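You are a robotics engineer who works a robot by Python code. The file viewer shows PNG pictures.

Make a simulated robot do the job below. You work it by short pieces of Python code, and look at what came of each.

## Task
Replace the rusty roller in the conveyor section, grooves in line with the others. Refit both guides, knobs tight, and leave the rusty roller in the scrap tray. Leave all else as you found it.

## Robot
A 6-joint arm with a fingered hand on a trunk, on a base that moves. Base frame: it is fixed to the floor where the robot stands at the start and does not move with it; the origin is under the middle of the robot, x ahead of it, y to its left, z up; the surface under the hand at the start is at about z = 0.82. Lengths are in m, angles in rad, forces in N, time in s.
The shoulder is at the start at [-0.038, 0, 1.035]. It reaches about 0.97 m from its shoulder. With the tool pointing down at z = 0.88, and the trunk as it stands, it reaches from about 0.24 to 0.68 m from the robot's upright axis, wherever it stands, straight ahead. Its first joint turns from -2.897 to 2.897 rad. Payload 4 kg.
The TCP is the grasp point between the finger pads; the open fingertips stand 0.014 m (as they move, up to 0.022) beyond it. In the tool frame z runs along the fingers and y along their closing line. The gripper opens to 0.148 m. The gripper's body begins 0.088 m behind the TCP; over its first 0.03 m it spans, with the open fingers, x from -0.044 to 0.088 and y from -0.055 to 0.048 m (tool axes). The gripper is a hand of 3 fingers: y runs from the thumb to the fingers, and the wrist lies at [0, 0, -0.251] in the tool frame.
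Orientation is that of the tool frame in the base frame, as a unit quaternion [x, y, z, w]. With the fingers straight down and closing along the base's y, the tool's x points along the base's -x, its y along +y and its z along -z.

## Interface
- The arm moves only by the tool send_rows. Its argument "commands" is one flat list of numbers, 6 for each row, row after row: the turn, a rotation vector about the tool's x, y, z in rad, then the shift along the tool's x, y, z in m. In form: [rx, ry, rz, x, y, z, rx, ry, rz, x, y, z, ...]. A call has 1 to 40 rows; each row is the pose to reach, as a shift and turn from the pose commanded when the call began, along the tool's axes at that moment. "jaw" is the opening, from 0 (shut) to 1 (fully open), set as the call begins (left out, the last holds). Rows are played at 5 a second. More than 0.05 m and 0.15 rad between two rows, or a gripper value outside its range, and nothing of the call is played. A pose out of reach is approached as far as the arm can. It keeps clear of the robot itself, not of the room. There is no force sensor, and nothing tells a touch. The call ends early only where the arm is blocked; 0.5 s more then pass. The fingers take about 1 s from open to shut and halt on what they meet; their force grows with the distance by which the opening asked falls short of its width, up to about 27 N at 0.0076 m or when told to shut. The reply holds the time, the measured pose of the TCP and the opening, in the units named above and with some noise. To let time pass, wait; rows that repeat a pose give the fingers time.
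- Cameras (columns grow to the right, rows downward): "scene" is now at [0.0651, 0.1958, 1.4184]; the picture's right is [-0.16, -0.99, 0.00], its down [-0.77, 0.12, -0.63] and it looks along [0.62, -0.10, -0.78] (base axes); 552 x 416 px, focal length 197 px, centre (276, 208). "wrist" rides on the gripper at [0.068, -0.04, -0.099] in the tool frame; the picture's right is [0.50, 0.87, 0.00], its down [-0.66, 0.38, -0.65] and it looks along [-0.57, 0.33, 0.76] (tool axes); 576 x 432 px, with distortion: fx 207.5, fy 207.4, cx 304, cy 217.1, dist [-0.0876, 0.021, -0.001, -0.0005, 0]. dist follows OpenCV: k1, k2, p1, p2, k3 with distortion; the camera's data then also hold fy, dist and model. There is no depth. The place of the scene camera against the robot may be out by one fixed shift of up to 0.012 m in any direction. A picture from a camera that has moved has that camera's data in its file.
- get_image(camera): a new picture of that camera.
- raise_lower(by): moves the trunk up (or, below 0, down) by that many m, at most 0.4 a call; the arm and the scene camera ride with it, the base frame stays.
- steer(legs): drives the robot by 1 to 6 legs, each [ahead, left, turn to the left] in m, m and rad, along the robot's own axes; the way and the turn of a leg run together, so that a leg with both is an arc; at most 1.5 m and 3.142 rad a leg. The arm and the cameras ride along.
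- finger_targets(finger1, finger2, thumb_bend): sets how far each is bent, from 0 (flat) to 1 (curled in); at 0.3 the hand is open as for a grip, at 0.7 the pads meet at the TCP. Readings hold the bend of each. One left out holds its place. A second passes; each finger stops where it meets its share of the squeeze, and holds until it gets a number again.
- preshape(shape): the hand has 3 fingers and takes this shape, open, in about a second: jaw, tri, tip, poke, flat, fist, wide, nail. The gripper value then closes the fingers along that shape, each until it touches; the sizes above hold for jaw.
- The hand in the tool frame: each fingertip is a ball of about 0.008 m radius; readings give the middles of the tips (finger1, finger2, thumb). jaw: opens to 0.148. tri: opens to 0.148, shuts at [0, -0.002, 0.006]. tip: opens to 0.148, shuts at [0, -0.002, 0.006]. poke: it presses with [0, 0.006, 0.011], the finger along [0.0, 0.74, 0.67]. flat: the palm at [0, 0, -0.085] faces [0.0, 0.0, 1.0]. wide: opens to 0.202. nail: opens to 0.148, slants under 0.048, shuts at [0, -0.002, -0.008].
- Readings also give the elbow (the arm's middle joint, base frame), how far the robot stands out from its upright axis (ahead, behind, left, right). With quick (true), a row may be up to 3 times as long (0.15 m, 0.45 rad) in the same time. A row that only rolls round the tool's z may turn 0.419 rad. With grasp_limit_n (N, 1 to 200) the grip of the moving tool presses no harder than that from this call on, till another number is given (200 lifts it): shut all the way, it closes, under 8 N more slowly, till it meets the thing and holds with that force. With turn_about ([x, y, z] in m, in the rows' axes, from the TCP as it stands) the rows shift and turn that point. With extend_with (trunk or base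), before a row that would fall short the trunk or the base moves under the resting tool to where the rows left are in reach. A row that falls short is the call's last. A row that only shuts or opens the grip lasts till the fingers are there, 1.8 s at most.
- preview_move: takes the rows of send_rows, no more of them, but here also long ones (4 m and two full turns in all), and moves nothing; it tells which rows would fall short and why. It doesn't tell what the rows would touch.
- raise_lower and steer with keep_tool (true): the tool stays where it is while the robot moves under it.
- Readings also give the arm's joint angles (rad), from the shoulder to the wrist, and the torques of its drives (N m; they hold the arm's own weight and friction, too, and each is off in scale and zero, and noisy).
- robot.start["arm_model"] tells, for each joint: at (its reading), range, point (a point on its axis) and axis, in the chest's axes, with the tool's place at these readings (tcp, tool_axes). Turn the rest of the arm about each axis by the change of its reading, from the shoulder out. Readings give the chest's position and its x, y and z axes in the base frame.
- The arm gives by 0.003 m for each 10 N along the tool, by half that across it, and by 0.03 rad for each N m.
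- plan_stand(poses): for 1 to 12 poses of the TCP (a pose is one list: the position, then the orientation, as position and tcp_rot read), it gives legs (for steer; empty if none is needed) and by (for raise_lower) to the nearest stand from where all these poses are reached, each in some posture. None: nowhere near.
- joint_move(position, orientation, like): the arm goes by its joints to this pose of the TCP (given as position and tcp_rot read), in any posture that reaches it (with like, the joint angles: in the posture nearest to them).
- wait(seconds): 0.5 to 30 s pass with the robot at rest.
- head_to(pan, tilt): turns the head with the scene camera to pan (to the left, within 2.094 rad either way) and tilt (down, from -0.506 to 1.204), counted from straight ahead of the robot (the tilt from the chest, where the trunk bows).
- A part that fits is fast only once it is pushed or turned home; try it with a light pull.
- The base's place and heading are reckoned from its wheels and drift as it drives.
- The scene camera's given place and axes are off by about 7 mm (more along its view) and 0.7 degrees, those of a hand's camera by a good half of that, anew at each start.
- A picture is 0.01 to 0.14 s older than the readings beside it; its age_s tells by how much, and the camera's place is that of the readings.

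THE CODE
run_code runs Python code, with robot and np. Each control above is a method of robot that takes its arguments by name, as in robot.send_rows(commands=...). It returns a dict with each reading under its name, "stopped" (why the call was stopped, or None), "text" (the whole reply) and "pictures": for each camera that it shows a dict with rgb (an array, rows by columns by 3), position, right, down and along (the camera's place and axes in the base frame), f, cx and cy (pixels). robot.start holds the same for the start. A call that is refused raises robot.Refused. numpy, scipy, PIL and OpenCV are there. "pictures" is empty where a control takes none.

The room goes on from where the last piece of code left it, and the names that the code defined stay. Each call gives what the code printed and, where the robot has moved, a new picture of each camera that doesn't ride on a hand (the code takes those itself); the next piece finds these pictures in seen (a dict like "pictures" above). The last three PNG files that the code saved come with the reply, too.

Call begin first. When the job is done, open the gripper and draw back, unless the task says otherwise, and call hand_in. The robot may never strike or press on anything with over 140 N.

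Request:
begin()

```text
The code runs in /workdir/runs/start0.
time: 0.0
position: [0.3005, -0.2686, 1.0163]
tcp_rot: [0.0, 1.0, 0.001, 0.0]
grip_width: 0.148
shape: jaw
bend: [0.3, 0.3, 0.3]
fingertips: [[0.0709, 0.042, 0.0056], [-0.0717, 0.0413, 0.0058], [0.0002, -0.0821, 0.0059]]
joint angles: [0.75, 0.051, 0.0, 1.864, 0.141, 1.094, -2.377]
joint torques: [0.99, -12.15, 0.15, -7.37, -0.09, 0.14, -0.01]
elbow: [0.0709, -0.0361, 1.392]
trunk travel left (down, up): [-0.185, 0.131]
robot x, y, heading: [0.0034, 0.0013, 0.003]
stands out: [0.383, 0.311, 0.346, 0.36]
chest position: [-0.0675, 0.0002, 1.0398]
chest axes: [[0.9829, 0.0, -0.184], [0.0, 1.0, 0.0], [0.184, 0.0, 0.9829]]
head pan, tilt: [-0.161, 0.887]
at 0 s; pictures: scene
```

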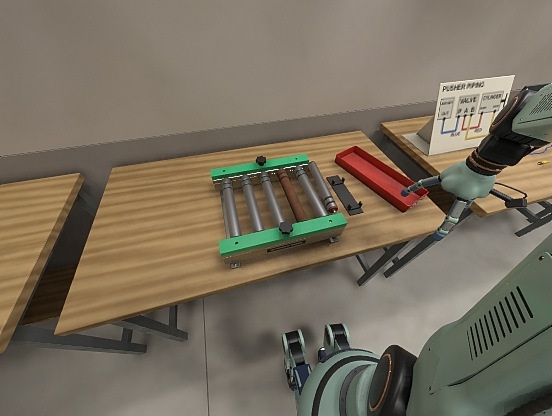

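```python
import numpy as np, cv2
from PIL import Image
print({k:(v if k!='pictures' else None) for k,v in robot.start.items() if k!='text'})
p=robot.start['pictures']['scene']
print({k:v for k,v in p.items() if k!='rgb'})
im=Image.fromarray(p['rgb'])
im.crop((190,130,440,290)).resize((1500,960),Image.LANCZOS).save('a.png')
r=robot.get_image(camera='wrist')
w=r['pictures']['wrist']
print({k:v for k,v in w.items() if k!='rgb'})
Image.fromarray(w['rgb']).resize((1152,864),Image.LANCZOS).save('b.png')
```

```text
{'stopped': None, 'time': 0.0, 'position': [0.3005, -0.2686, 1.0163], 'tcp_rot': [0.0, 1.0, 0.001, 0.0], 'grip_width': 0.148, 'shape': 'jaw', 'bend': [0.3, 0.3, 0.3], 'fingertips': [[0.0709, 0.042, 0.0056], [-0.0717, 0.0413, 0.0058], [0.0002, -0.0821, 0.0059]], 'joint angles': [0.75, 0.051, 0.0, 1.864, 0.141, 1.094, -2.377], 'joint torques': [0.99, -12.15, 0.15, -7.37, -0.09, 0.14, -0.01], 'elbow': [0.0709, -0.0361, 1.392], 'trunk travel left (down, up)': [-0.185, 0.131], 'robot x, y, heading': [0.0034, 0.0013, 0.003], 'stands out': [0.383, 0.311, 0.346, 0.36], 'chest position': [-0.0675, 0.0002, 1.0398], 'chest axes': [[0.9829, 0.0, -0.184], [0.0, 1.0, 0.0], [0.184, 0.0, 0.9829]], 'head pan, tilt': [-0.161, 0.887], 'pictures': None, 'arm_model': {'at': [0.74997, 0.05131, 0.0, 1.86401, 0.14155, 1.09415, -2.37749], 'range': [[-2.86234, 2.86234], [-1.46608, 2.05949], [0.0, 0.0], [0.03491, 2.56563], [-2.86234, 2.86234], [-2.00713, 2.00713], [-3.00197, 3.00197]], 'point': [[0.03, 0.0, -0.1675], [0.03, 0.0, 0.0], [0.0342, -0.0039, 0.1122], [0.0719, -0.039, 0.372], [0.1574, -0.1187, 0.3704], [0.3193, -0.2695, 0.291], [0.3321, -0.2695, 0.2222]], 'axis': [[0.0, 0.0, -1.0], [0.6816, 0.7317, 0.0], [0.0, 0.0, 0.0], [0.6816, 0.7317, 0.0], [0.6887, -0.6416, -0.3378], [0.7097,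 0.6919, 0.1327], [0.1839, -0.0001, -0.9829]], 'slides': [False, False, False, False, False, False, False], 'tcp': [0.3654, -0.2695, 0.0446], 'tool_axes': [[-0.9829, -0.0001, -0.1839], [0.0, 1.0, -0.0001], [0.1839, -0.0001, -0.9829]]}}
{'position': array([0.0651, 0.1958, 1.4184]), 'right': array([-0.1596, -0.9872,  0.    ]), 'down': array([-0.7653,  0.1237, -0.6317]), 'along': array([ 0.6236, -0.1008, -0.7752]), 'f': 196.9, 'cx': 276.0, 'cy': 208.0, 'age_s': 0.024}
{'position': array([ 0.2304, -0.31  ,  1.1177]), 'right': array([-4.999e-01,  8.661e-01,  1.000e-04]), 'down': array([0.6546, 0.3778, 0.6549]), 'along': array([ 0.5671,  0.3273, -0.7558]), 'f': 207.5, 'cx': 304.0, 'cy': 217.1, 'fy': 207.4, 'dist': array([-0.0876,  0.021 , -0.001 , -0.0005,  0.    ]), 'model': 'radial', 'age_s': 0.026}
at 0 s; pictures: a.png, b.png
```

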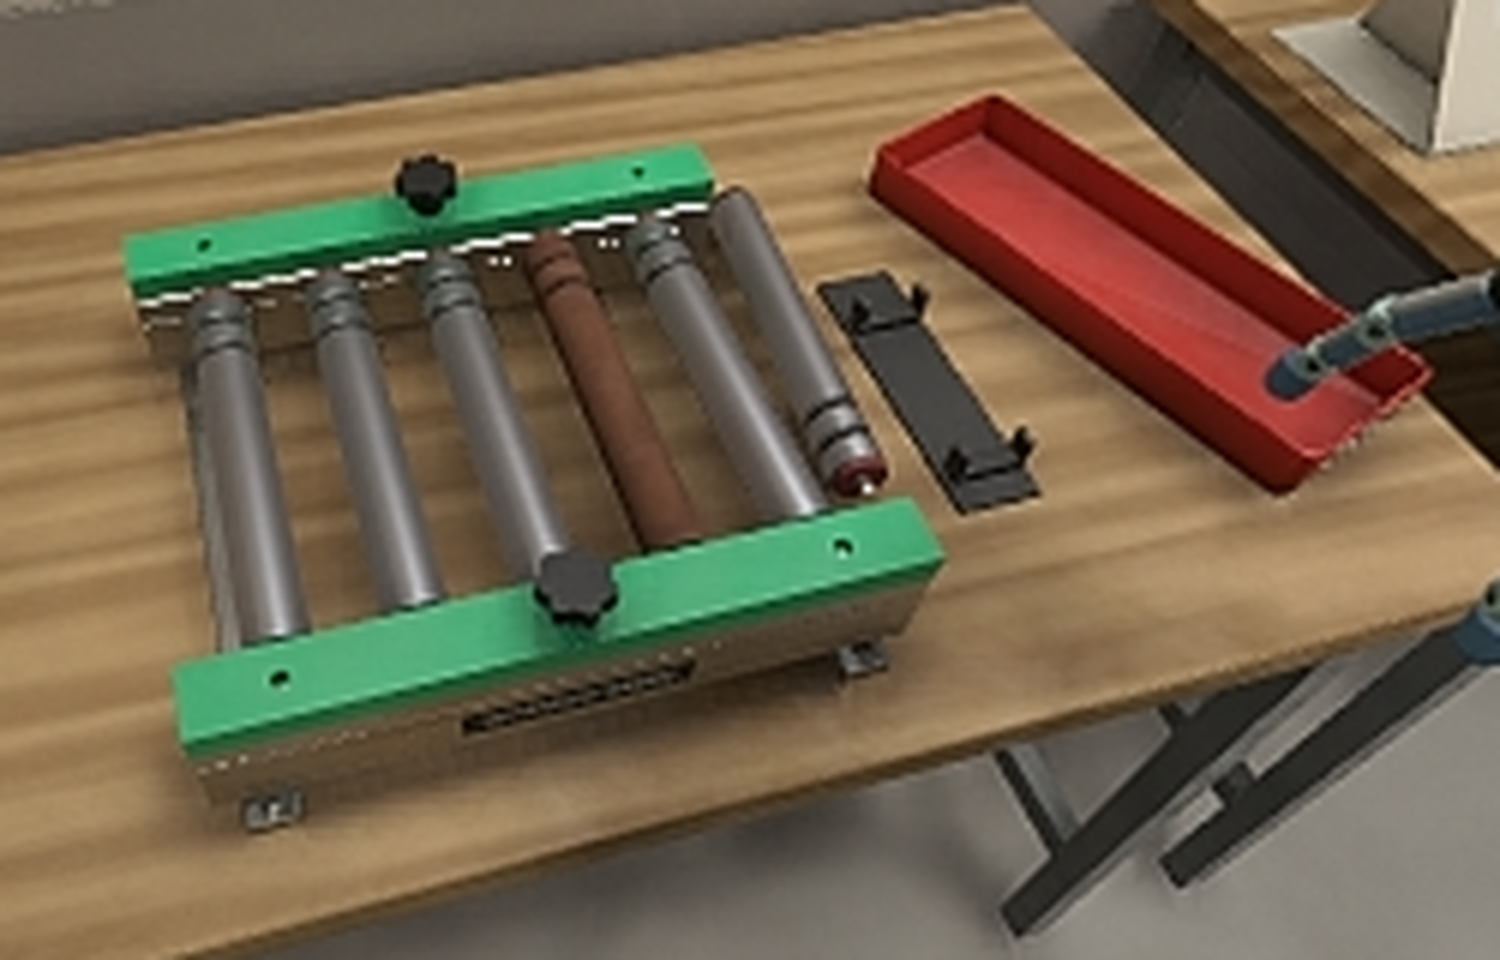

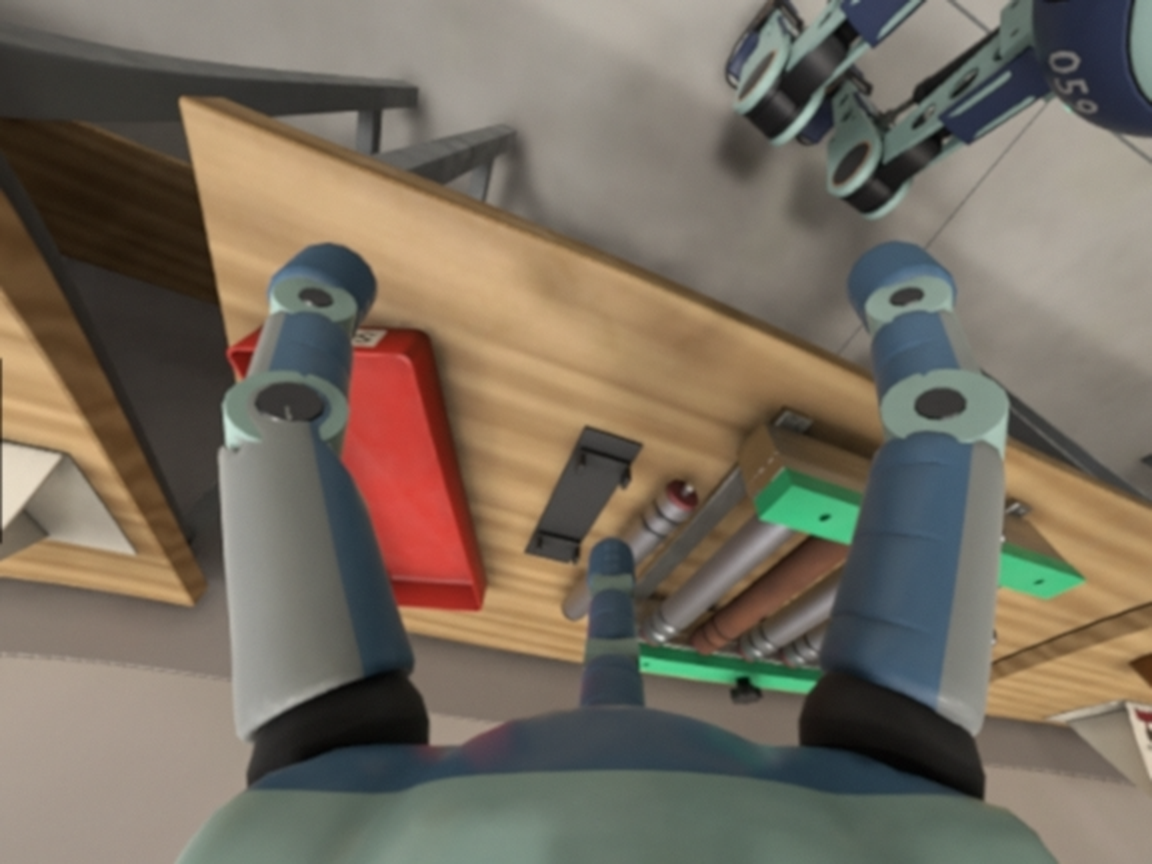

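```python
from scipy.spatial.transform import Rotation as Rot
import time, json
np.set_printoptions(precision=4,suppress=True,linewidth=150)
def ray(p,u,v):
    f=p['f']; fy=p.get('fy',f)
    if 'dist' in p:
        K=np.array([[f,0,p['cx']],[0,fy,p['cy']],[0,0,1.]])
        x,y=cv2.undistortPointsIter(np.array([[[u,v]]],float),K,np.array(p['dist'],float),None,None,(cv2.TERM_CRITERIA_COUNT|cv2.TERM_CRITERIA_EPS,100,1e-9))[0,0]
    else:
        x,y=(u-p['cx'])/f,(v-p['cy'])/fy
    d=np.array(p['along'])+x*np.array(p['right'])+y*np.array(p['down'])
    return np.array(p['position']),d/np.linalg.norm(d)
def onz(p,u,v,z):
    o,d=ray(p,u,v); return o+d*(z-o[2])/d[2]
def proj(p,P):
    P=np.atleast_2d(np.array(P,float))-np.array(p['position'])
    X=P@np.array(p['right']);Y=P@np.array(p['down']);Z=P@np.array(p['along'])
    x=X/Z;y=Y/Z
    if 'dist' in p:
        k1,k2,p1,p2,k3=p['dist']; r2=x*x+y*y; s=1+k1*r2+k2*r2*r2+k3*r2**3
        x,y=x*s+2*p1*x*y+p2*(r2+2*x*x), y*s+p1*(r2+2*y*y)+2*p2*x*y
    return np.stack([p['cx']+p['f']*x,p['cy']+p.get('fy',p['f'])*y],-1)
def tri(obs):
    A=np.zeros((3,3));b=np.zeros(3)
    rs=[ray(*o) for o in obs]
    for o,d in rs:
        M=np.eye(3)-np.outer(d,d);A+=M;b+=M@o
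    P=np.linalg.solve(A,b)
    return P,[round(float(np.linalg.norm(np.cross(P-o,d))),4) for o,d in rs]
p0=robot.start['pictures']['scene']; w0=w
def c0(x,y): return 190+x/6-0.5+1/12,130+y/6-0.5+1/12
for n,xy,z in [('tblNL',None,0)]: pass
print('table corners',onz(p0,55,334,.82),onz(p0,112,168,.82),onz(p0,360,131,.82),onz(p0,447,225,.82))
for n,xy,z in [('footL',(272,810),.82),('footR',(862,660),.82),('cradle',(820,286),.82),('cradle',(886,273),.82),('cradle',(962,513),.82),('cradle',(1040,495),.82),('new far',(735,200),.835),('new near',(862,480),.835),('tray',(1280,492),.82),('tray',(870,192),.82)]:
    print(n,onz(p0,*c0(*xy),z))
print('holeR near',tri([(p0,*c0(843,546)),(w0,825/2,517/2)]))
print('holeL near',tri([(p0,*c0(280,679)),(w0,1039/2,581/2)]))
print('far knob',tri([(p0,*c0(427,182)),(w0,745/2,692/2)]))
print('far holeR',tri([(p0,*c0(638,172)),(w0,646/2,664/2)]))
print('new near',tri([(p0,*c0(867,489)),(w0,690/2,489/2)]))
print('cradle',tri([(p0,*c0(1040,495)),(w0,586/2,427/2)]))
```

```text
table corners [0.2239 0.747  0.82  ] [0.9088 0.8399 0.82  ] [ 1.0336 -0.4504  0.82  ] [ 0.3672 -0.4875  0.82  ]
footL [0.3384 0.2838 0.82  ]
footR [ 0.3753 -0.0554  0.82  ]
cradle [ 0.6864 -0.1333  0.82  ]
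cradle [ 0.6924 -0.1872  0.82  ]
cradle [ 0.4672 -0.1544  0.82  ]
cradle [ 0.4729 -0.2096  0.82  ]
new far [ 0.7771 -0.091   0.835 ]
new near [ 0.4921 -0.0934  0.835 ]
tray [ 0.4506 -0.3632  0.82  ]
tray [ 0.7879 -0.209   0.82  ]
holeR near (array([ 0.3796, -0.0248,  0.919 ]), [0.0088, 0.0088])
holeL near (array([0.34  , 0.2614, 0.9272]), [0.0118, 0.0118])
far knob (array([0.6765, 0.157 , 0.9467]), [0.0085, 0.0085])
far holeR (array([0.6985, 0.0131, 0.9239]), [0.0063, 0.0063])
new near (array([ 0.4651, -0.0846,  0.8478]), [0.0084, 0.0084])
cradle (array([ 0.462 , -0.2037,  0.8239]), [0.0069, 0.0069])
at 0 s; pictures: none, as the robot has not moved
```

```python
print('other gripper',tri([(p0,293,337),(w0,850/2,165/2)]),tri([(p0,337,330),(w0,760/2,80/2)]))
ims=[]
for pan,tilt in [(0.0,1.2),(0.7,0.9),(-0.9,0.8),(0,0.4)]:
    r=robot.head_to(pan=pan,tilt=tilt)
    q=robot.get_image(camera='scene')['pictures']['scene']
    ims.append(q['rgb'])
Image.fromarray(np.vstack([np.hstack(ims[:2]),np.hstack(ims[2:])])).resize((1656,1248),Image.LANCZOS).save('a.png')
r=robot.head_to(pan=-0.1,tilt=0.85)
print(r['text'])
```

```text
other gripper (array([0.1345, 0.0892, 0.346 ]), [0.0308, 0.0308]) (array([ 0.13  , -0.1169,  0.3588]), [0.0289, 0.0289])
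time: 7.7
position: [0.3005, -0.2686, 1.0163]
tcp_rot: [0.0, 1.0, 0.001, 0.0]
grip_width: 0.148
shape: jaw
bend: [0.3, 0.3, 0.3]
fingertips: [[0.0709, 0.042, 0.0056], [-0.0717, 0.0413, 0.0058], [0.0002, -0.0821, 0.0059]]
joint angles: [0.75, 0.051, 0.0, 1.864, 0.141, 1.094, -2.377]
joint torques: [0.96, -12.11, 0.13, -7.36, -0.04, 0.07, 0.0]
elbow: [0.0709, -0.0361, 1.392]
trunk travel left (down, up): [-0.185, 0.131]
robot x, y, heading: [0.0034, 0.0013, 0.003]
stands out: [0.383, 0.311, 0.342, 0.36]
chest position: [-0.0675, 0.0002, 1.0398]
chest axes: [[0.9829, 0.0, -0.184], [0.0, 1.0, 0.0], [0.184, 0.0, 0.9829]]
head pan, tilt: [-0.099, 0.85]
at 8 s; pictures: scene, a.png
```

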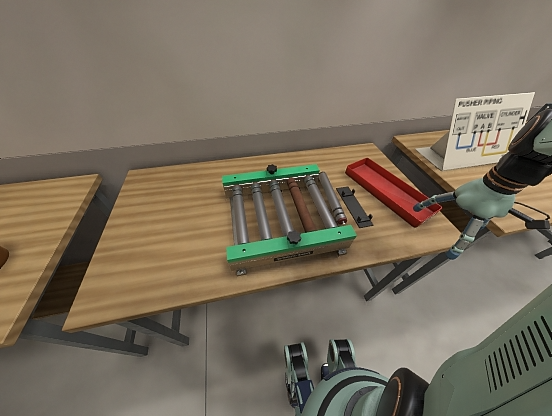

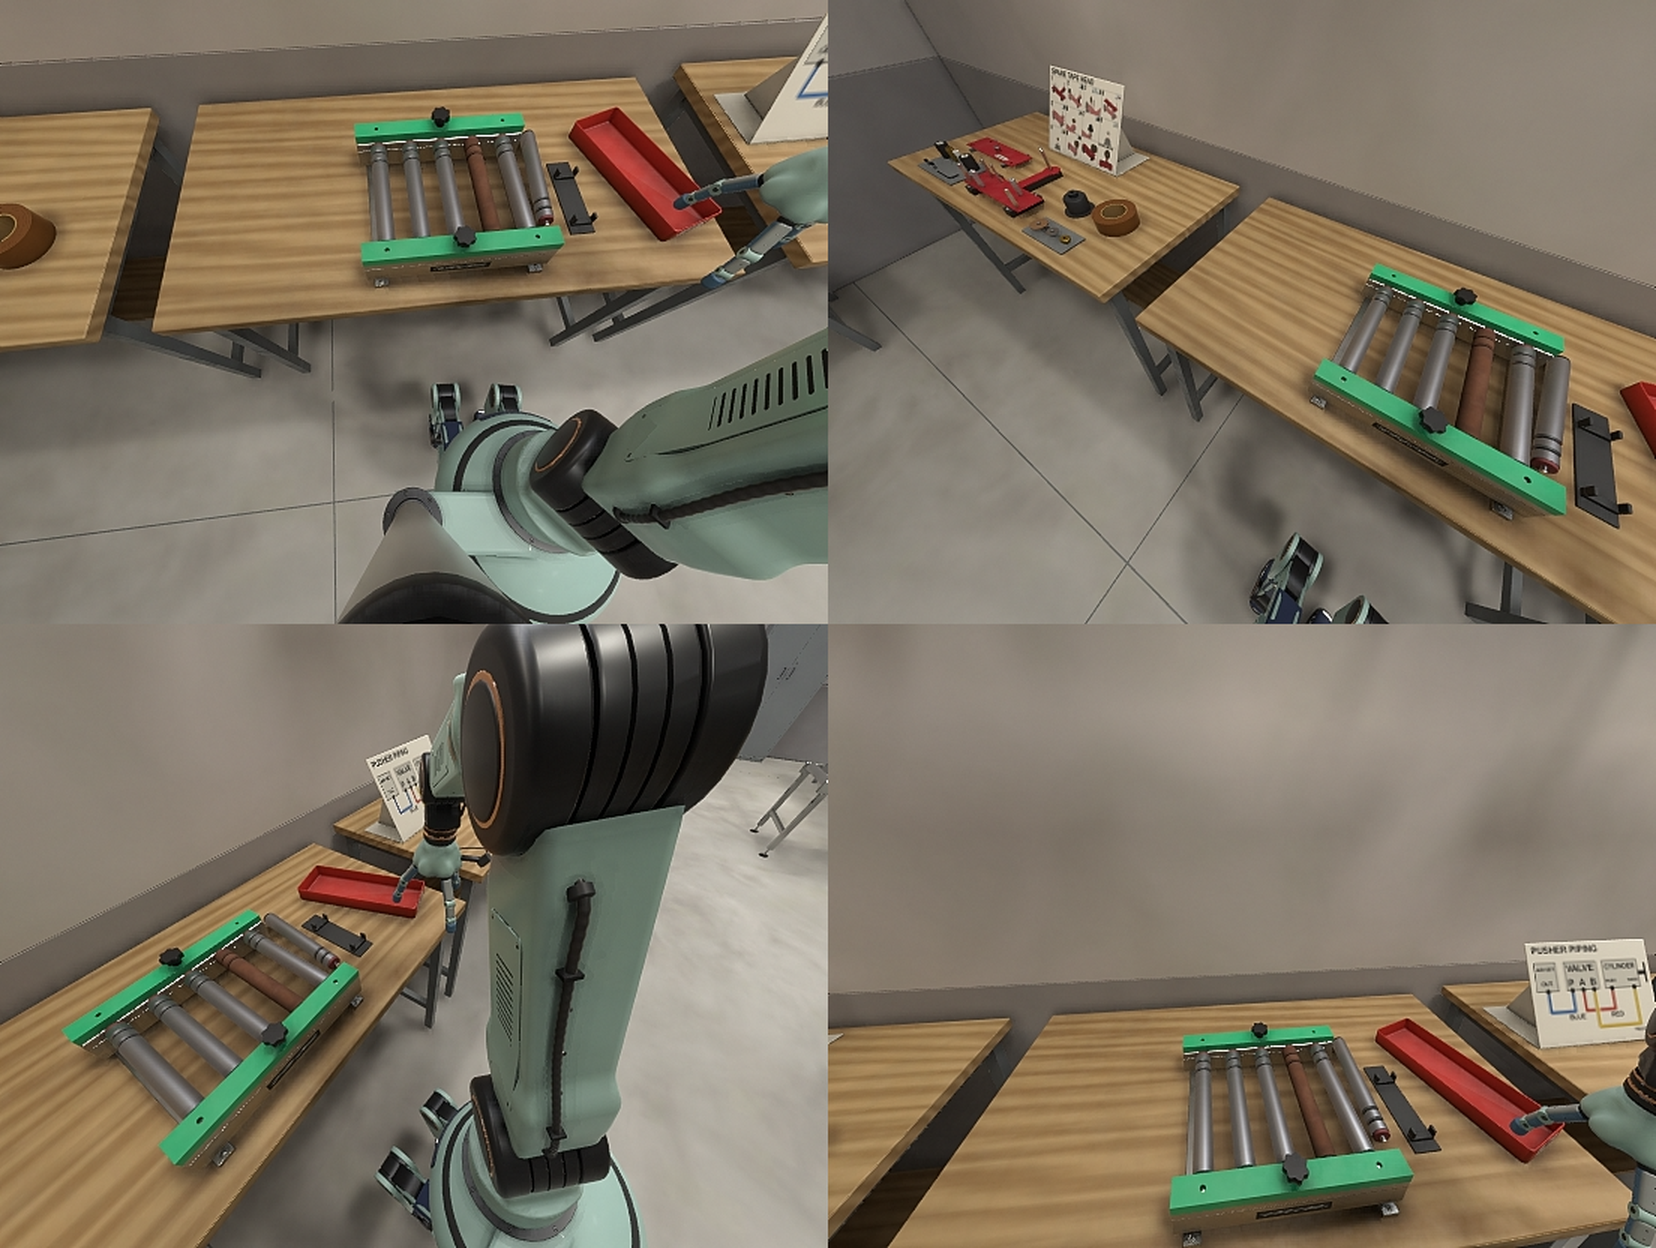

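```python
S={}
def upd(r,keep=False):
    S['r']=r
    if 'position' in r:
        S['pm']=np.array(r['position']); S['Rm']=Rot.from_quat(r['tcp_rot'])
        if not keep: S['p']=S['pm'].copy(); S['R']=S['Rm']
    return r
def st(r=None):
    r=r or S['r']
    print('t',r.get('time'),'stop',r.get('stopped'),'pos',r['position'],'q',r['tcp_rot'],'w',r['grip_width'],'bend',r['bend'],'\n  J',r['joint angles'],'T',r['joint torques'],'base',r['robot x, y, heading'],'trunk',r['trunk travel left (down, up)'])
def Rdown(yaw):  # yaw=0: tool x=-X, y=+Y, z=-Z
    return Rot.from_euler('z',yaw)*Rot.from_quat([0,1,0,0])
def mkrows(poses):
    out=[]
    Ri=S['R'].inv()
    for p,R in poses:
        out+=list((Ri*R).as_rotvec())+list(Ri.apply(np.array(p)-S['p']))
    return [float(x) for x in out]
def interp(p0,R0,p1,R1,ds=0.03,da=0.12):
    rv=(R0.inv()*R1).as_rotvec()
    n=int(max(1,np.ceil(np.linalg.norm(p1-p0)/ds),np.ceil(np.linalg.norm(rv)/da)))
    return [(p0+(p1-p0)*k/n,R0*Rot.from_rotvec(rv*k/n)) for k in range(1,n+1)]
def play(poses,**kw):
    r=None
    for i in range(0,len(poses),40):
        ch=poses[i:i+40]
        r=robot.send_rows(commands=mkrows(ch),**kw)
        kw.pop('jaw',None)
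        err=np.linalg.norm(np.array(r['position'])-ch[-1][0]); ea=(Rot.from_quat(r['tcp_rot']).inv()*ch[-1][1]).magnitude()
        if r['stopped']:
            upd(r); print('STOPPED',r['stopped']); print(r['text'][:600]); return r
        upd(r,keep=True); S['p'],S['R']=np.array(ch[-1][0]),ch[-1][1]
        if err>0.004 or ea>0.03: print('dev',np.array(r['position'])-ch[-1][0],round(ea,3))
    return r
def go(p=None,R=None,ds=0.03,da=0.12,hold=0,**kw):
    p=S['p'] if p is None else np.array(p,float); R=S['R'] if R is None else R
    return play(interp(S['p'],S['R'],p,R,ds,da)+[(p,R)]*hold,**kw)
def prev(poses):
    r=robot.preview_move(commands=mkrows(poses)); print(r['text']); return r
PICS={}
def snap(name,cam='wrist'):
    r=robot.get_image(camera=cam); q=r['pictures'][cam]; q['tcp']=(S['pm'].copy(),S['Rm']); PICS[name]=q; return q
def show(q,fn='a.png',box=None,sc=2,pts=None,grid=0):
    if isinstance(q,str): q=PICS[q]
    im=q['rgb']; H,W=im.shape[:2]
    x0,y0,x1,y1=box or (0,0,W,H)
    o=cv2.resize(im[y0:y1,x0:x1],None,fx=sc,fy=sc,interpolation=cv2.INTER_CUBIC).copy()
    if grid:
        for x in range((x0//grid+1)*grid,x1,grid):
            X=int((x-x0+.5)*sc); cv2.line(o,(X,0),(X,8),(255,255,0),1); cv2.putText(o,str(x),(X-12,20),0,0.4,(255,255,0),1)
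        for y in range((y0//grid+1)*grid,y1,grid):
            Y=int((y-y0+.5)*sc); cv2.line(o,(0,Y),(8,Y),(255,255,0),1); cv2.putText(o,str(y),(10,Y+4),0,0.4,(255,255,0),1)
    if pts is not None:
        for u,v in proj(q,pts):
            if abs(u)<5000 and abs(v)<5000: cv2.drawMarker(o,(int(round((u-x0+.5)*sc-.5)),int(round((v-y0+.5)*sc-.5))),(255,0,255),cv2.MARKER_CROSS,9,1)
    if fn: Image.fromarray(o).save(fn)
    return o
upd(r); S['p']=np.array([0.3005,-0.2686,1.0163]);S['R']=Rdown(0)
r=go([0.33,-0.2,1.12]); st()
x=robot.plan_stand(poses=[[0.68,0.157,0.95,0,1,0,0],[0.68,0.157,1.05,0,1,0,0],[0.36,0.118,0.95,0,1,0,0],[0.62,-0.3,0.85,0,1,0,0],[0.62,0.5,0.85,0,1,0,0]])
print(x['text'])
```

```text
t 9.1 stop None pos [0.3293, -0.2022, 1.1212] q [0.0, 1.0, 0.0, 0.0] w 0.148 bend [0.3, 0.3, 0.3] 
  J [0.593, -0.065, 0.0, 1.677, 0.103, 1.374, -2.176] T [0.83, -10.15, 0.22, -7.96, -0.02, 0.18, -0.04] base [0.0034, 0.0013, 0.003] trunk [-0.185, 0.131]
legs: [[0.3, 0.075, 0.0]]
by: -0.1
at 9 s; pictures: scene
```

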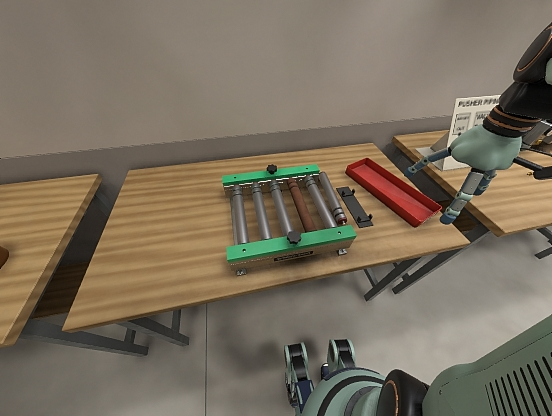

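```python
AM=robot.start['arm_model']
from scipy.optimize import least_squares
idx=[0,1,3,4,5,6]
A_at=np.array(AM['at']);A_pt=np.array(AM['point']);A_ax=np.array(AM['axis']);A_rg=np.array(AM['range'])
def fkc(q):
    R=np.array(AM['tool_axes']).T.copy(); p=np.array(AM['tcp'])
    for i in idx[::-1]:
        M=Rot.from_rotvec(A_ax[i]/np.linalg.norm(A_ax[i])*(q[i]-A_at[i])).as_matrix()
        p=A_pt[i]+M@(p-A_pt[i]); R=M@R
    return p,R
def chest(r=None):
    r=r or S['r']; return np.array(r['chest position']),np.array(r['chest axes']).T
def fk(q,ch=None):
    c,C=ch or chest(); p,R=fkc(q); return c+C@p,Rot.from_matrix(C@R)
def ik(p,R,q0=None,ch=None):
    q0=np.array(S['r']['joint angles'] if q0 is None else q0,float)
    def full(x):
        q=np.zeros(7);q[idx]=x;return q
    def f(x):
        pp,RR=fk(full(x),ch); return np.r_[pp-p,0.2*(RR.inv()*R).as_rotvec()]
    lo=A_rg[idx,0].copy();hi=A_rg[idx,1].copy(); lo[5]=-10;hi[5]=10
    s=least_squares(f,np.clip(q0[idx],lo+1e-3,hi-1e-3),bounds=(lo,hi))
    return full(s.x),np.linalg.norm(s.fun)
print(fk(S['r']['joint angles'])[0],S['pm'],S['r']['chest position'],S['r']['chest axes'])
c,C=chest()
for z in [0.85,0.95,1.0,1.05,1.1]:
    ok=[x for x in np.arange(0.1,0.8,0.02) if ik(np.array([x,0,z]),Rdown(0),[0,.3,0,1.6,0,1,-3])[1]<1e-3]
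    print(z,min(ok),max(ok))
```

```text
[ 0.3298 -0.2021  1.1216] [ 0.3293 -0.2022  1.1212] [-0.0674, 0.0002, 1.0398] [[0.9829, 0.0, -0.184], [0.0, 1.0, 0.0], [0.184, 0.0, 0.9829]]
0.85 0.24000000000000002 0.68
0.95 0.2 0.66
1.0 0.14 0.6400000000000001
1.05 0.1 0.6200000000000001
1.1 0.1 0.6000000000000001
at 9 s; pictures: none, as the robot has not moved
```

```python
r=upd(robot.steer(legs=[[0.105,0.05,0.12]])); st(); print(r['text'])
r=upd(robot.head_to(pan=-0.3,tilt=0.95))
q=snap('s1','scene'); show(q,'a.png',box=(120,100,460,320),sc=4,grid=20)
```

```text
t 10.6 stop None pos [0.4526, -0.1046, 1.1211] q [-0.061, 0.998, 0.001, 0.0] w 0.148 bend [0.3, 0.3, 0.3] 
  J [0.595, -0.065, 0.0, 1.677, 0.105, 1.375, -2.178] T [0.29, -10.42, 0.24, -7.78, -0.19, 0.16, 0.04] base [0.1043, 0.0555, 0.12] trunk [-0.185, 0.131]
time: 10.6
position: [0.4526, -0.1046, 1.1211]
tcp_rot: [-0.061, 0.998, 0.001, 0.0]
grip_width: 0.148
shape: jaw
bend: [0.3, 0.3, 0.3]
fingertips: [[0.0709, 0.042, 0.0056], [-0.0717, 0.0413, 0.0058], [0.0002, -0.0821, 0.0059]]
joint angles: [0.595, -0.065, 0.0, 1.677, 0.105, 1.375, -2.178]
joint torques: [0.29, -10.42, 0.24, -7.78, -0.19, 0.16, 0.04]
elbow: [0.1431, 0.0527, 1.4005]
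trunk travel left (down, up): [-0.185, 0.131]
robot x, y, heading: [0.1043, 0.0555, 0.12]
stands out: [0.412, 0.311, 0.342, 0.293]
chest position: [0.0338, 0.0466, 1.041]
chest axes: [[0.9755, 0.1202, -0.1845], [-0.1223, 0.9925, -0.0002], [0.1831, 0.0228, 0.9828]]
head pan, tilt: [-0.099, 0.85]
at 12 s; pictures: scene, a.png
```

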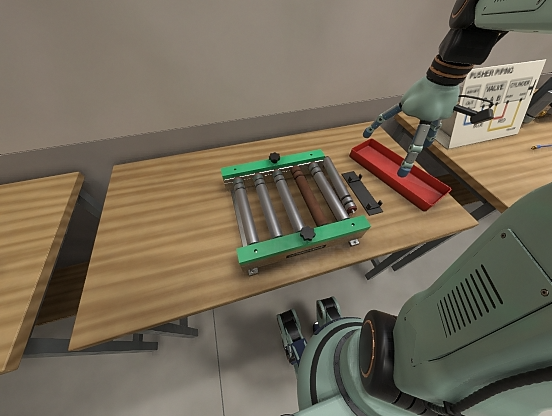

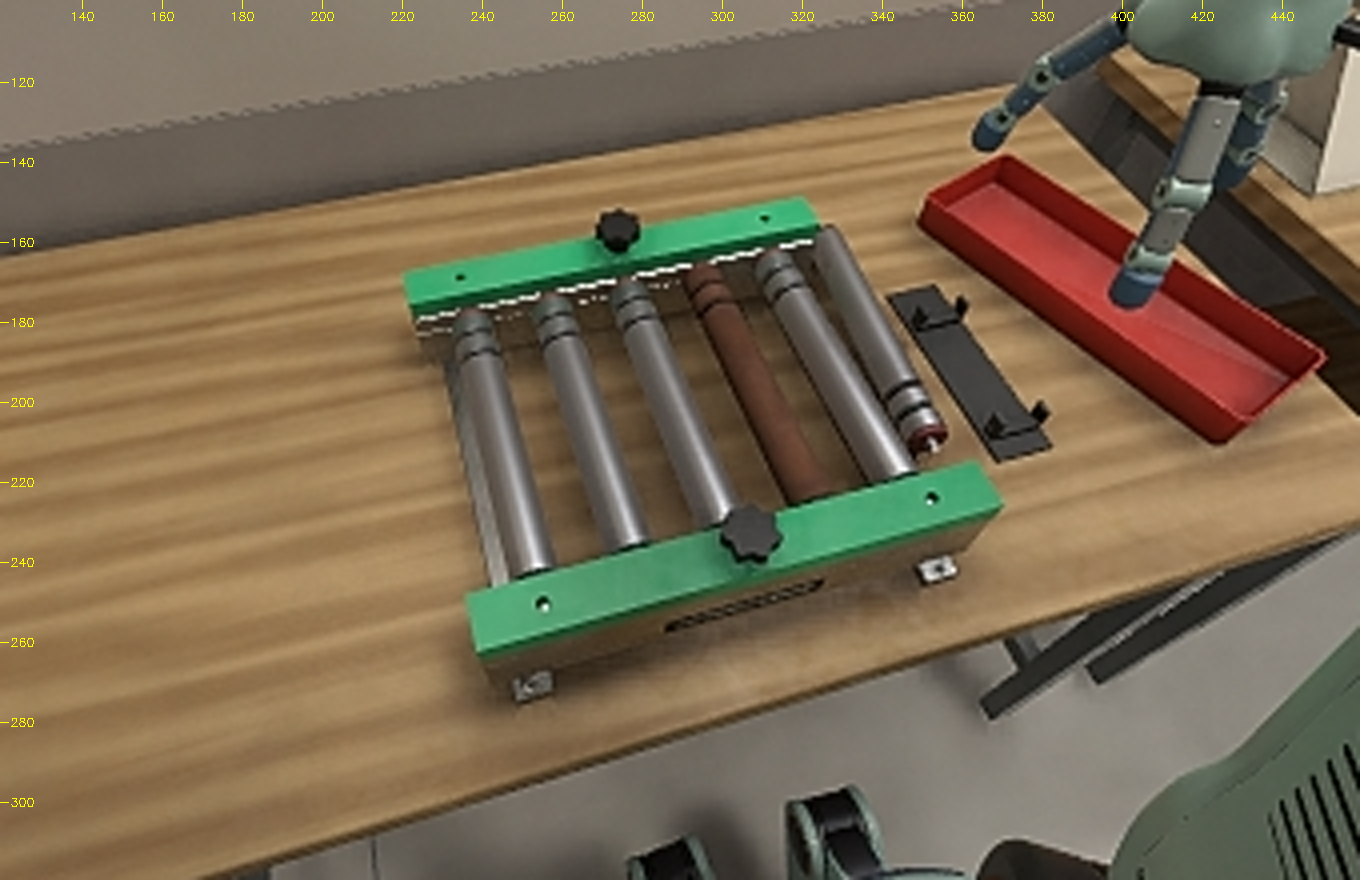

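```python
def look(name,p,yaw=None,R=None):
    R=Rdown(yaw) if R is None else R
    go(p,R,ds=0.04,da=0.14); robot.wait(seconds=0.5); 
    r=robot.get_image(camera='wrist'); q=r['pictures']['wrist']
    if 'position' in r: upd(r,keep=True)
    q['tcp']=(S['pm'].copy(),S['Rm']); q['cmd']=(S['p'].copy(),S['R']); PICS[name]=q
    return q
q=look('w1',[0.52,-0.08,1.06],0.12); st()
show(q,'a.png',sc=2,grid=40)
q=look('w2',[0.50,0.12,1.06],-0.4); st()
show(q,'b.png',sc=2,grid=40)
q=look('w3',[0.42,0.12,1.06],-1.45); st()
show(q,'c.png',sc=2,grid=40)
```

```text
t 12.9 stop None pos [0.5194, -0.0804, 1.0595] q [-0.062, 0.998, 0.001, 0.0] w 0.148 bend [0.3, 0.3, 0.3] 
  J [0.457, 0.098, 0.0, 1.634, 0.086, 1.244, -2.049] T [0.87, -14.06, 0.45, -7.07, 0.02, 0.03, -0.05] base [0.1046, 0.0558, 0.12] trunk [-0.185, 0.131]
t 15.2 stop None pos [0.5005, 0.1206, 1.0589] q [0.198, 0.98, -0.004, 0.0] w 0.148 bend [0.3, 0.3, 0.3] 
  J [-0.047, -0.002, 0.0, 1.747, -0.016, 1.213, -0.997] T [-0.02, -12.03, 0.45, -7.59, 0.02, 0.09, -0.03] base [0.1047, 0.0558, 0.12] trunk [-0.185, 0.131]
t 17.7 stop None pos [0.4199, 0.1206, 1.0596] q [0.664, 0.747, -0.002, 0.003] w 0.148 bend [0.3, 0.3, 0.3] 
  J [-0.086, -0.206, 0.0, 1.991, -0.023, 1.171, 0.098] T [-0.23, -7.82, 0.27, -7.97, 0.11, 0.22, -0.06] base [0.1047, 0.0558, 0.12] trunk [-0.185, 0.131]
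at 18 s; pictures: scene, a.png, b.png, c.png
```

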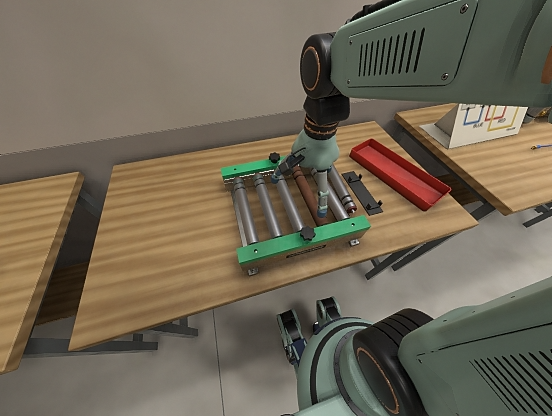

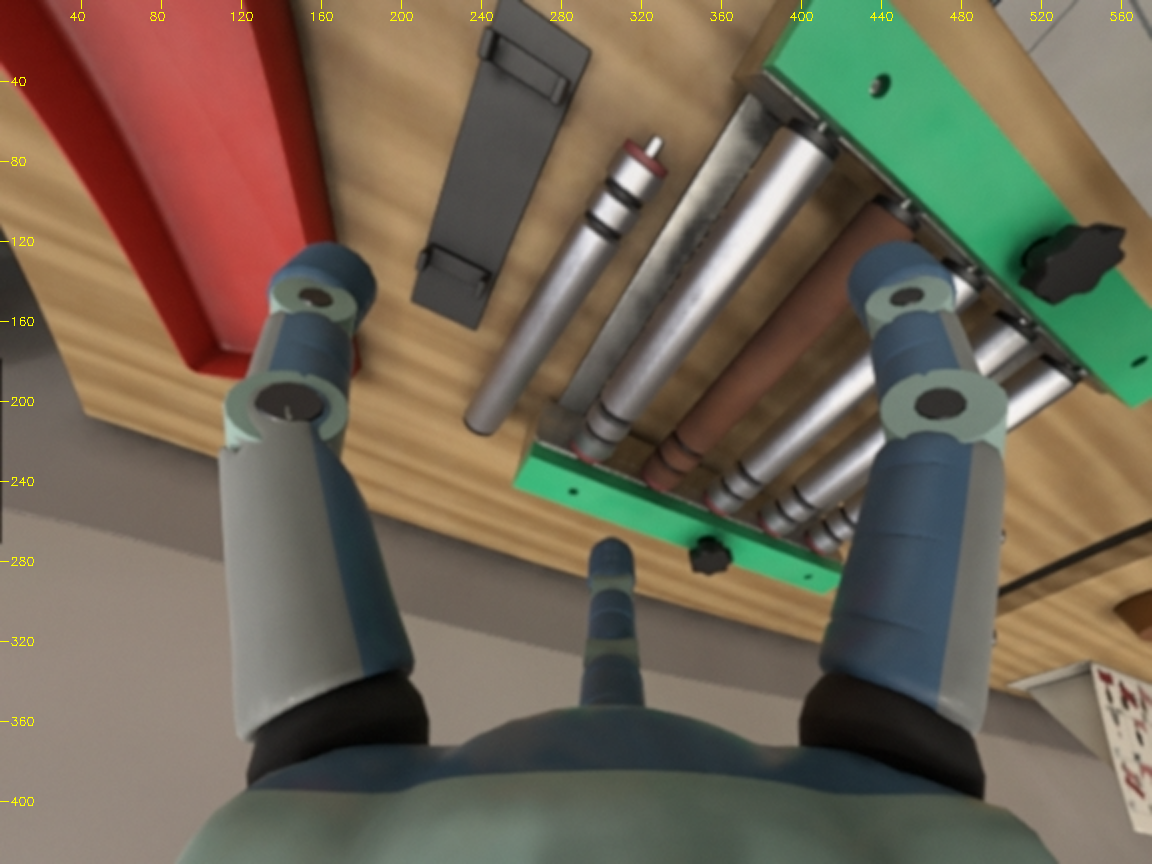

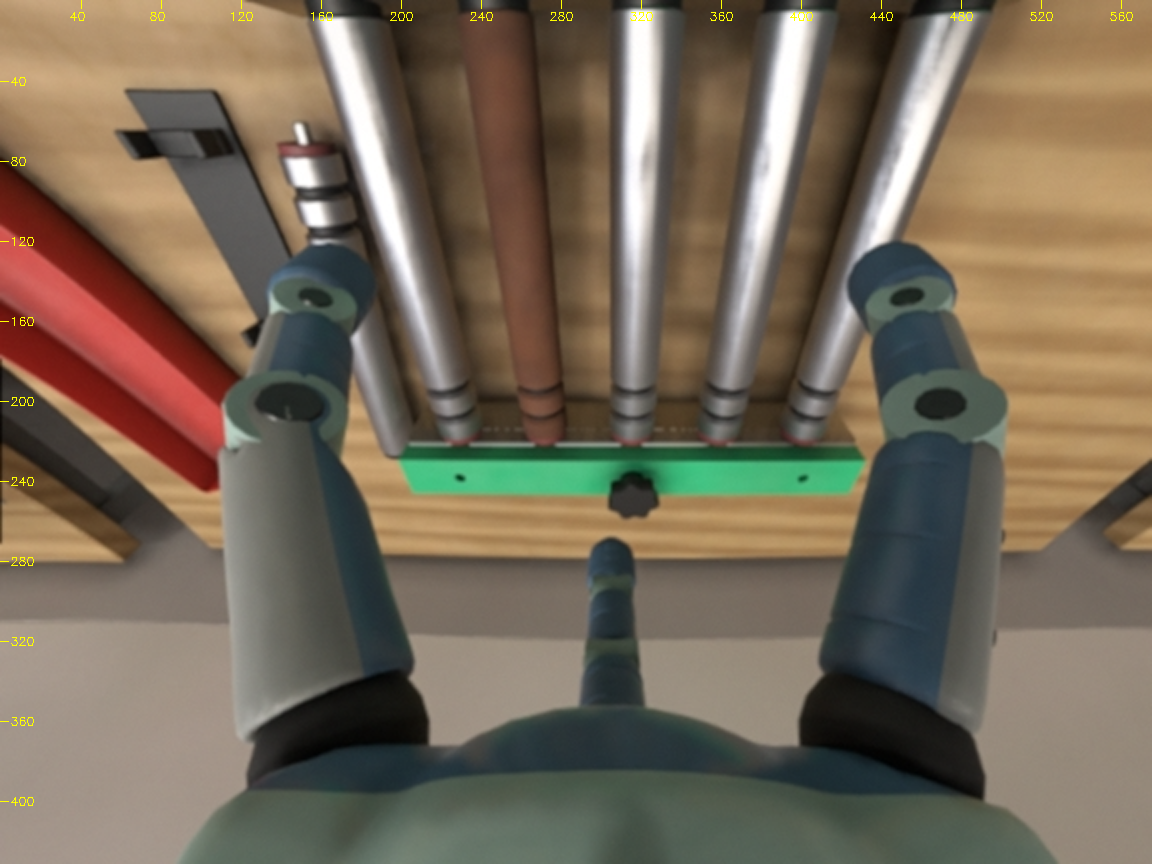

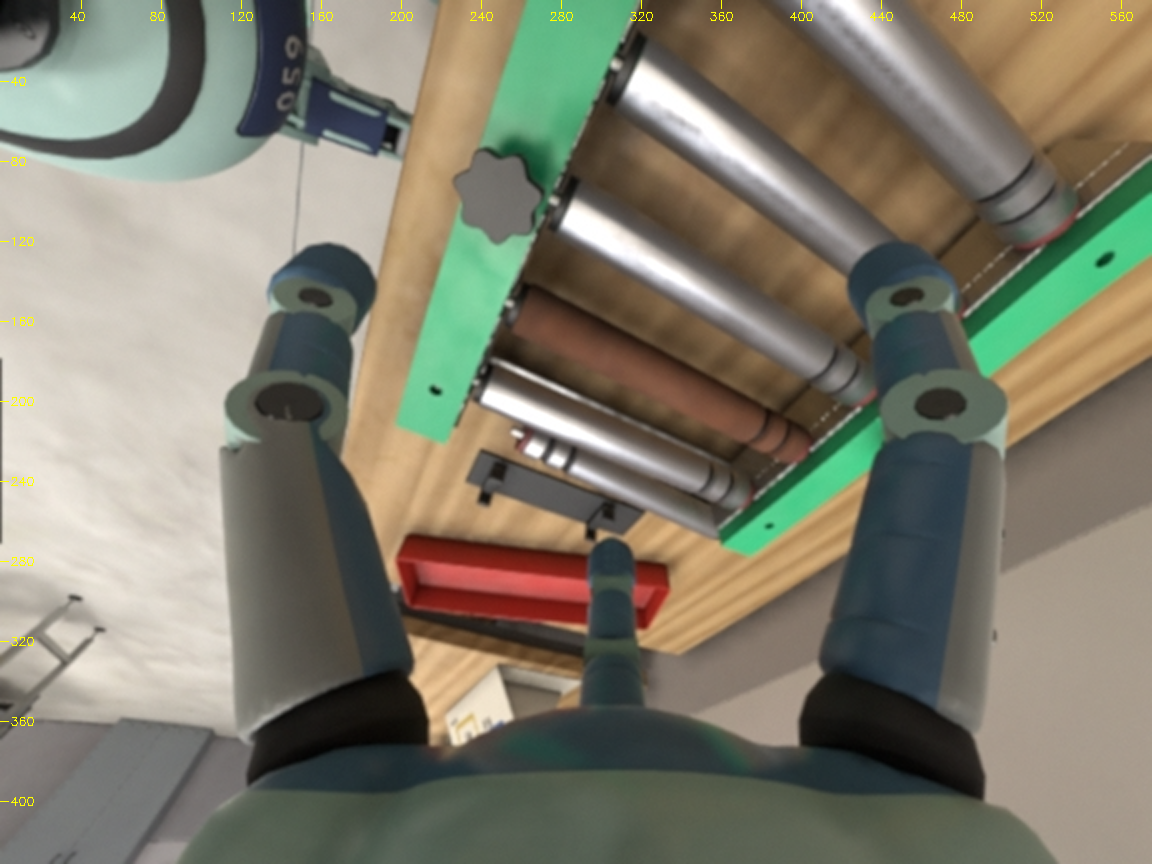

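```python
q=look('w4',[0.40,0.13,1.08],-2.45); st()
show(q,'a.png',sc=2,grid=40)
q=look('w5',[0.46,0.12,1.08],-3.54); st()
show(q,'b.png',sc=2,grid=40)
q=look('w6',[0.65,0.15,1.06],-3.54); st()
show(q,'c.png',sc=2,grid=40)
```

```text
t 20.3 stop None pos [0.399, 0.1284, 1.0801] q [0.94, 0.34, 0.002, 0.0] w 0.148 bend [0.3, 0.3, 0.3] 
  J [-0.129, -0.267, 0.0, 1.997, -0.026, 1.227, 1.136] T [-0.03, -7.16, 0.09, -7.4, 0.09, 0.03, -0.01] base [0.1047, 0.0558, 0.12] trunk [-0.185, 0.131]
t 22.8 stop None pos [0.461, 0.1204, 1.0798] q [0.98, -0.199, -0.001, -0.002] w 0.148 bend [0.3, 0.3, 0.3] 
  J [-0.056, -0.115, 0.0, 1.829, -0.007, 1.246, 2.15] T [-0.86, -10.48, 0.3, -7.43, -0.12, 0.0, -0.04] base [0.1047, 0.0558, 0.12] trunk [-0.185, 0.131]
t 24.8 stop None pos [0.6503, 0.1487, 1.061] q [0.98, -0.197, -0.002, 0.0] w 0.148 bend [0.3, 0.3, 0.3] 
  J [-0.047, 0.436, 0.0, 1.075, -0.009, 1.45, 2.138] T [-0.64, -19.76, 0.28, -7.78, -0.11, 0.1, 0.04] base [0.1047, 0.0558, 0.12] trunk [-0.185, 0.131]
at 25 s; pictures: scene, a.png, b.png, c.png
```

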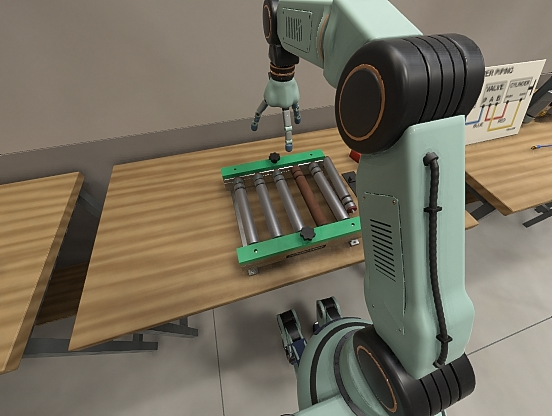

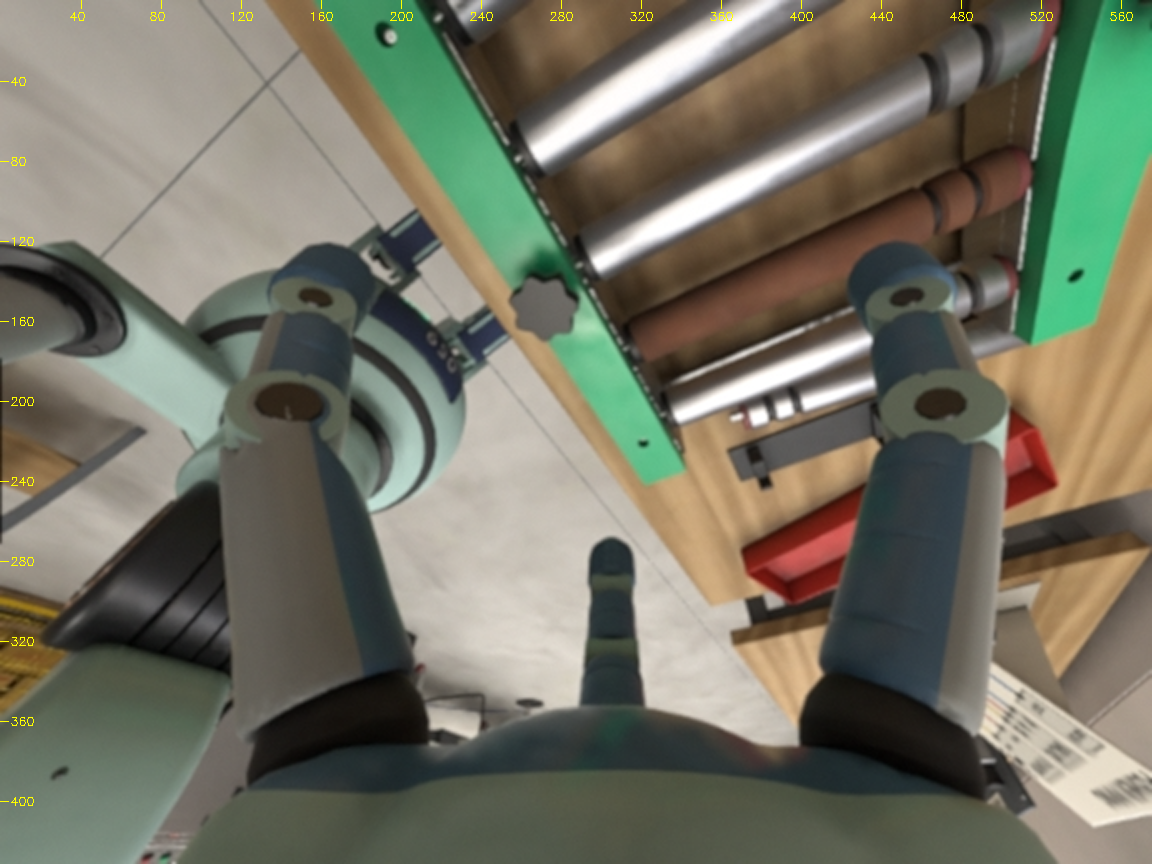

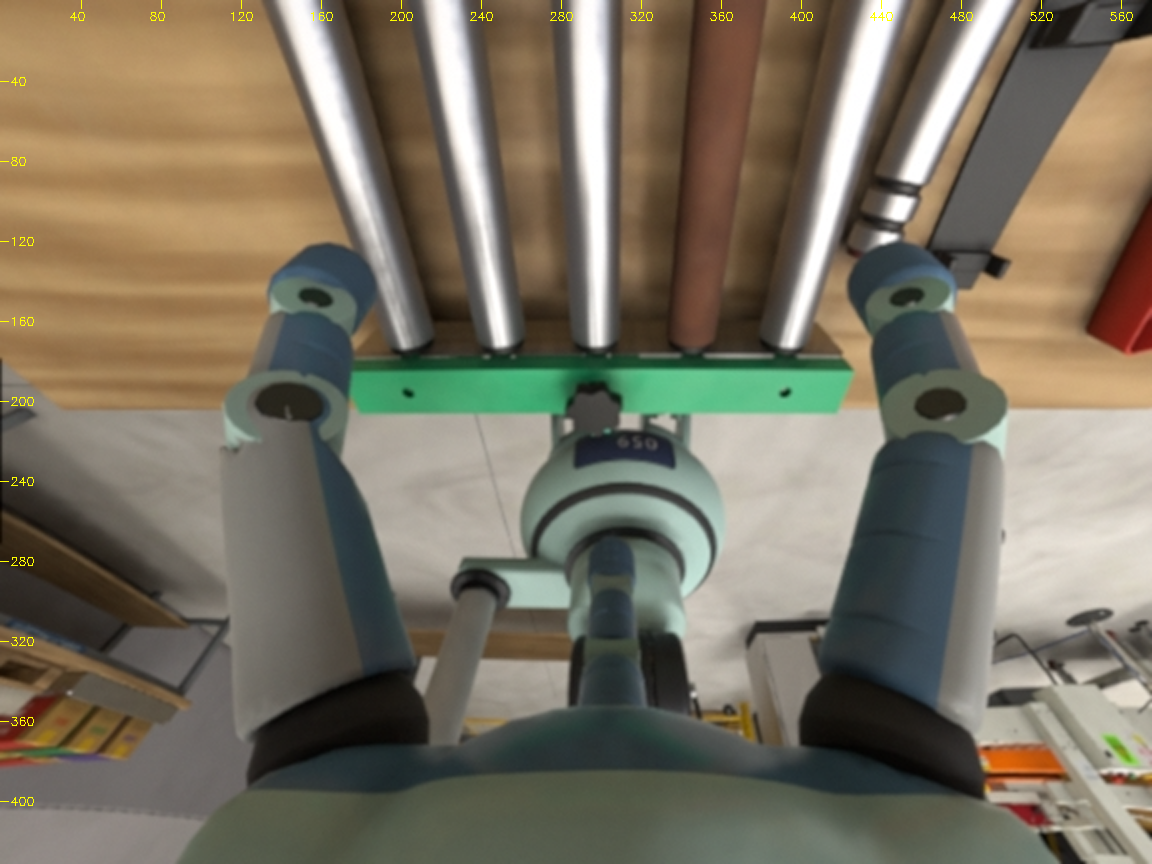

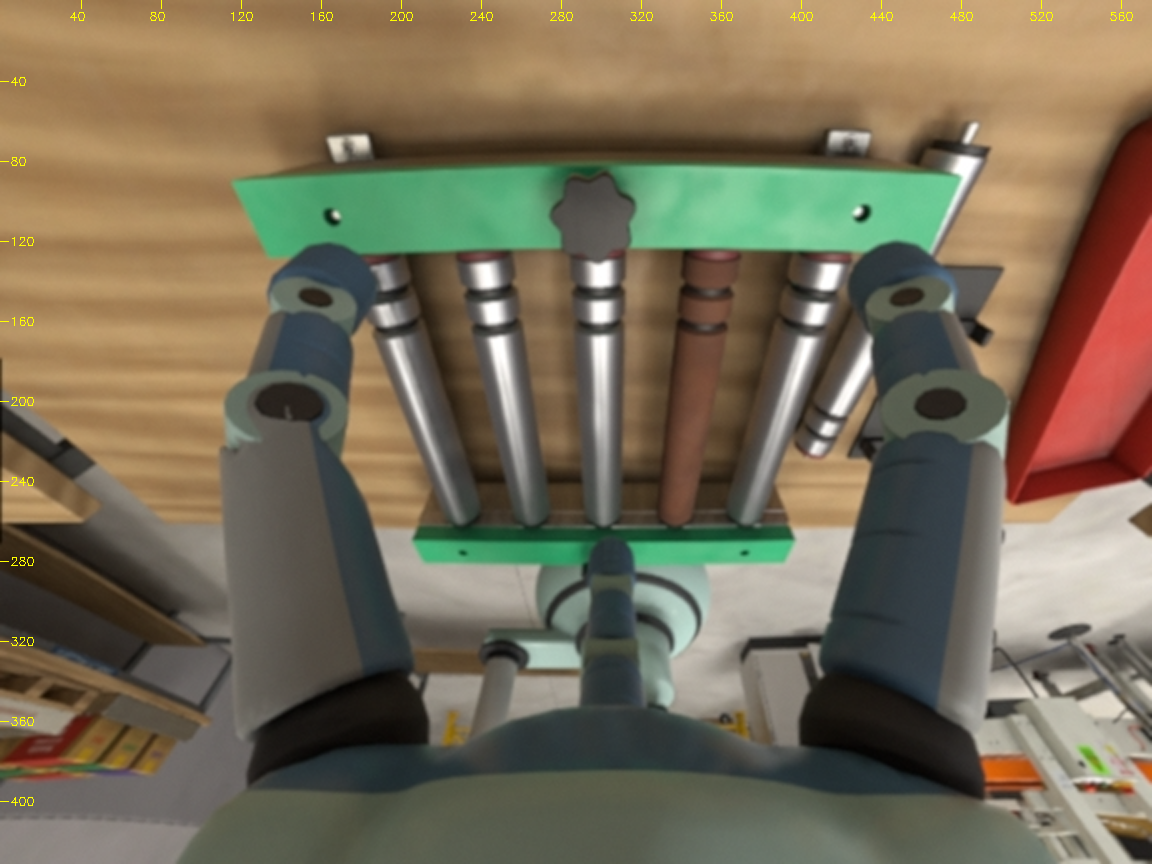

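```python
q=look('w7',[0.65,0.20,1.06],-1.97); st()
show(q,'a.png',sc=2,grid=40)
q=look('w8',[0.64,0.15,1.06],-0.4); st()
show(q,'b.png',sc=2,grid=40)
q=look('w9',[0.34,0.11,1.06],-0.4); st()
show(q,'c.png',sc=2,grid=40)
```

```text
t 28.0 stop None pos [0.65, 0.1997, 1.0611] q [0.832, 0.554, -0.002, 0.001] w 0.148 bend [0.3, 0.3, 0.3] 
  J [-0.143, 0.471, 0.0, 1.019, -0.031, 1.471, 0.663] T [-0.67, -20.76, 0.27, -7.6, -0.01, 0.09, 0.05] base [0.1047, 0.0558, 0.12] trunk [-0.185, 0.131]
t 31.4 stop None pos [0.6398, 0.1489, 1.0597] q [0.198, 0.98, -0.001, -0.002] w 0.148 bend [0.3, 0.3, 0.3] 
  J [-0.049, 0.4, 0.0, 1.141, -0.009, 1.419, -1.0] T [-0.09, -19.16, 0.12, -8.03, -0.09, 0.21, 0.07] base [0.1047, 0.0558, 0.12] trunk [-0.185, 0.131]
t 33.9 stop None pos [0.3388, 0.1077, 1.0599] q [0.199, 0.98, 0.001, 0.0] w 0.148 bend [0.3, 0.3, 0.3] 
  J [-0.103, -0.426, 0.0, 2.206, -0.019, 1.176, -0.939] T [0.1, -4.28, 0.28, -7.59, 0.04, 0.22, -0.05] base [0.1046, 0.0558, 0.12] trunk [-0.185, 0.131]
at 34 s; pictures: scene, a.png, b.png, c.png
```

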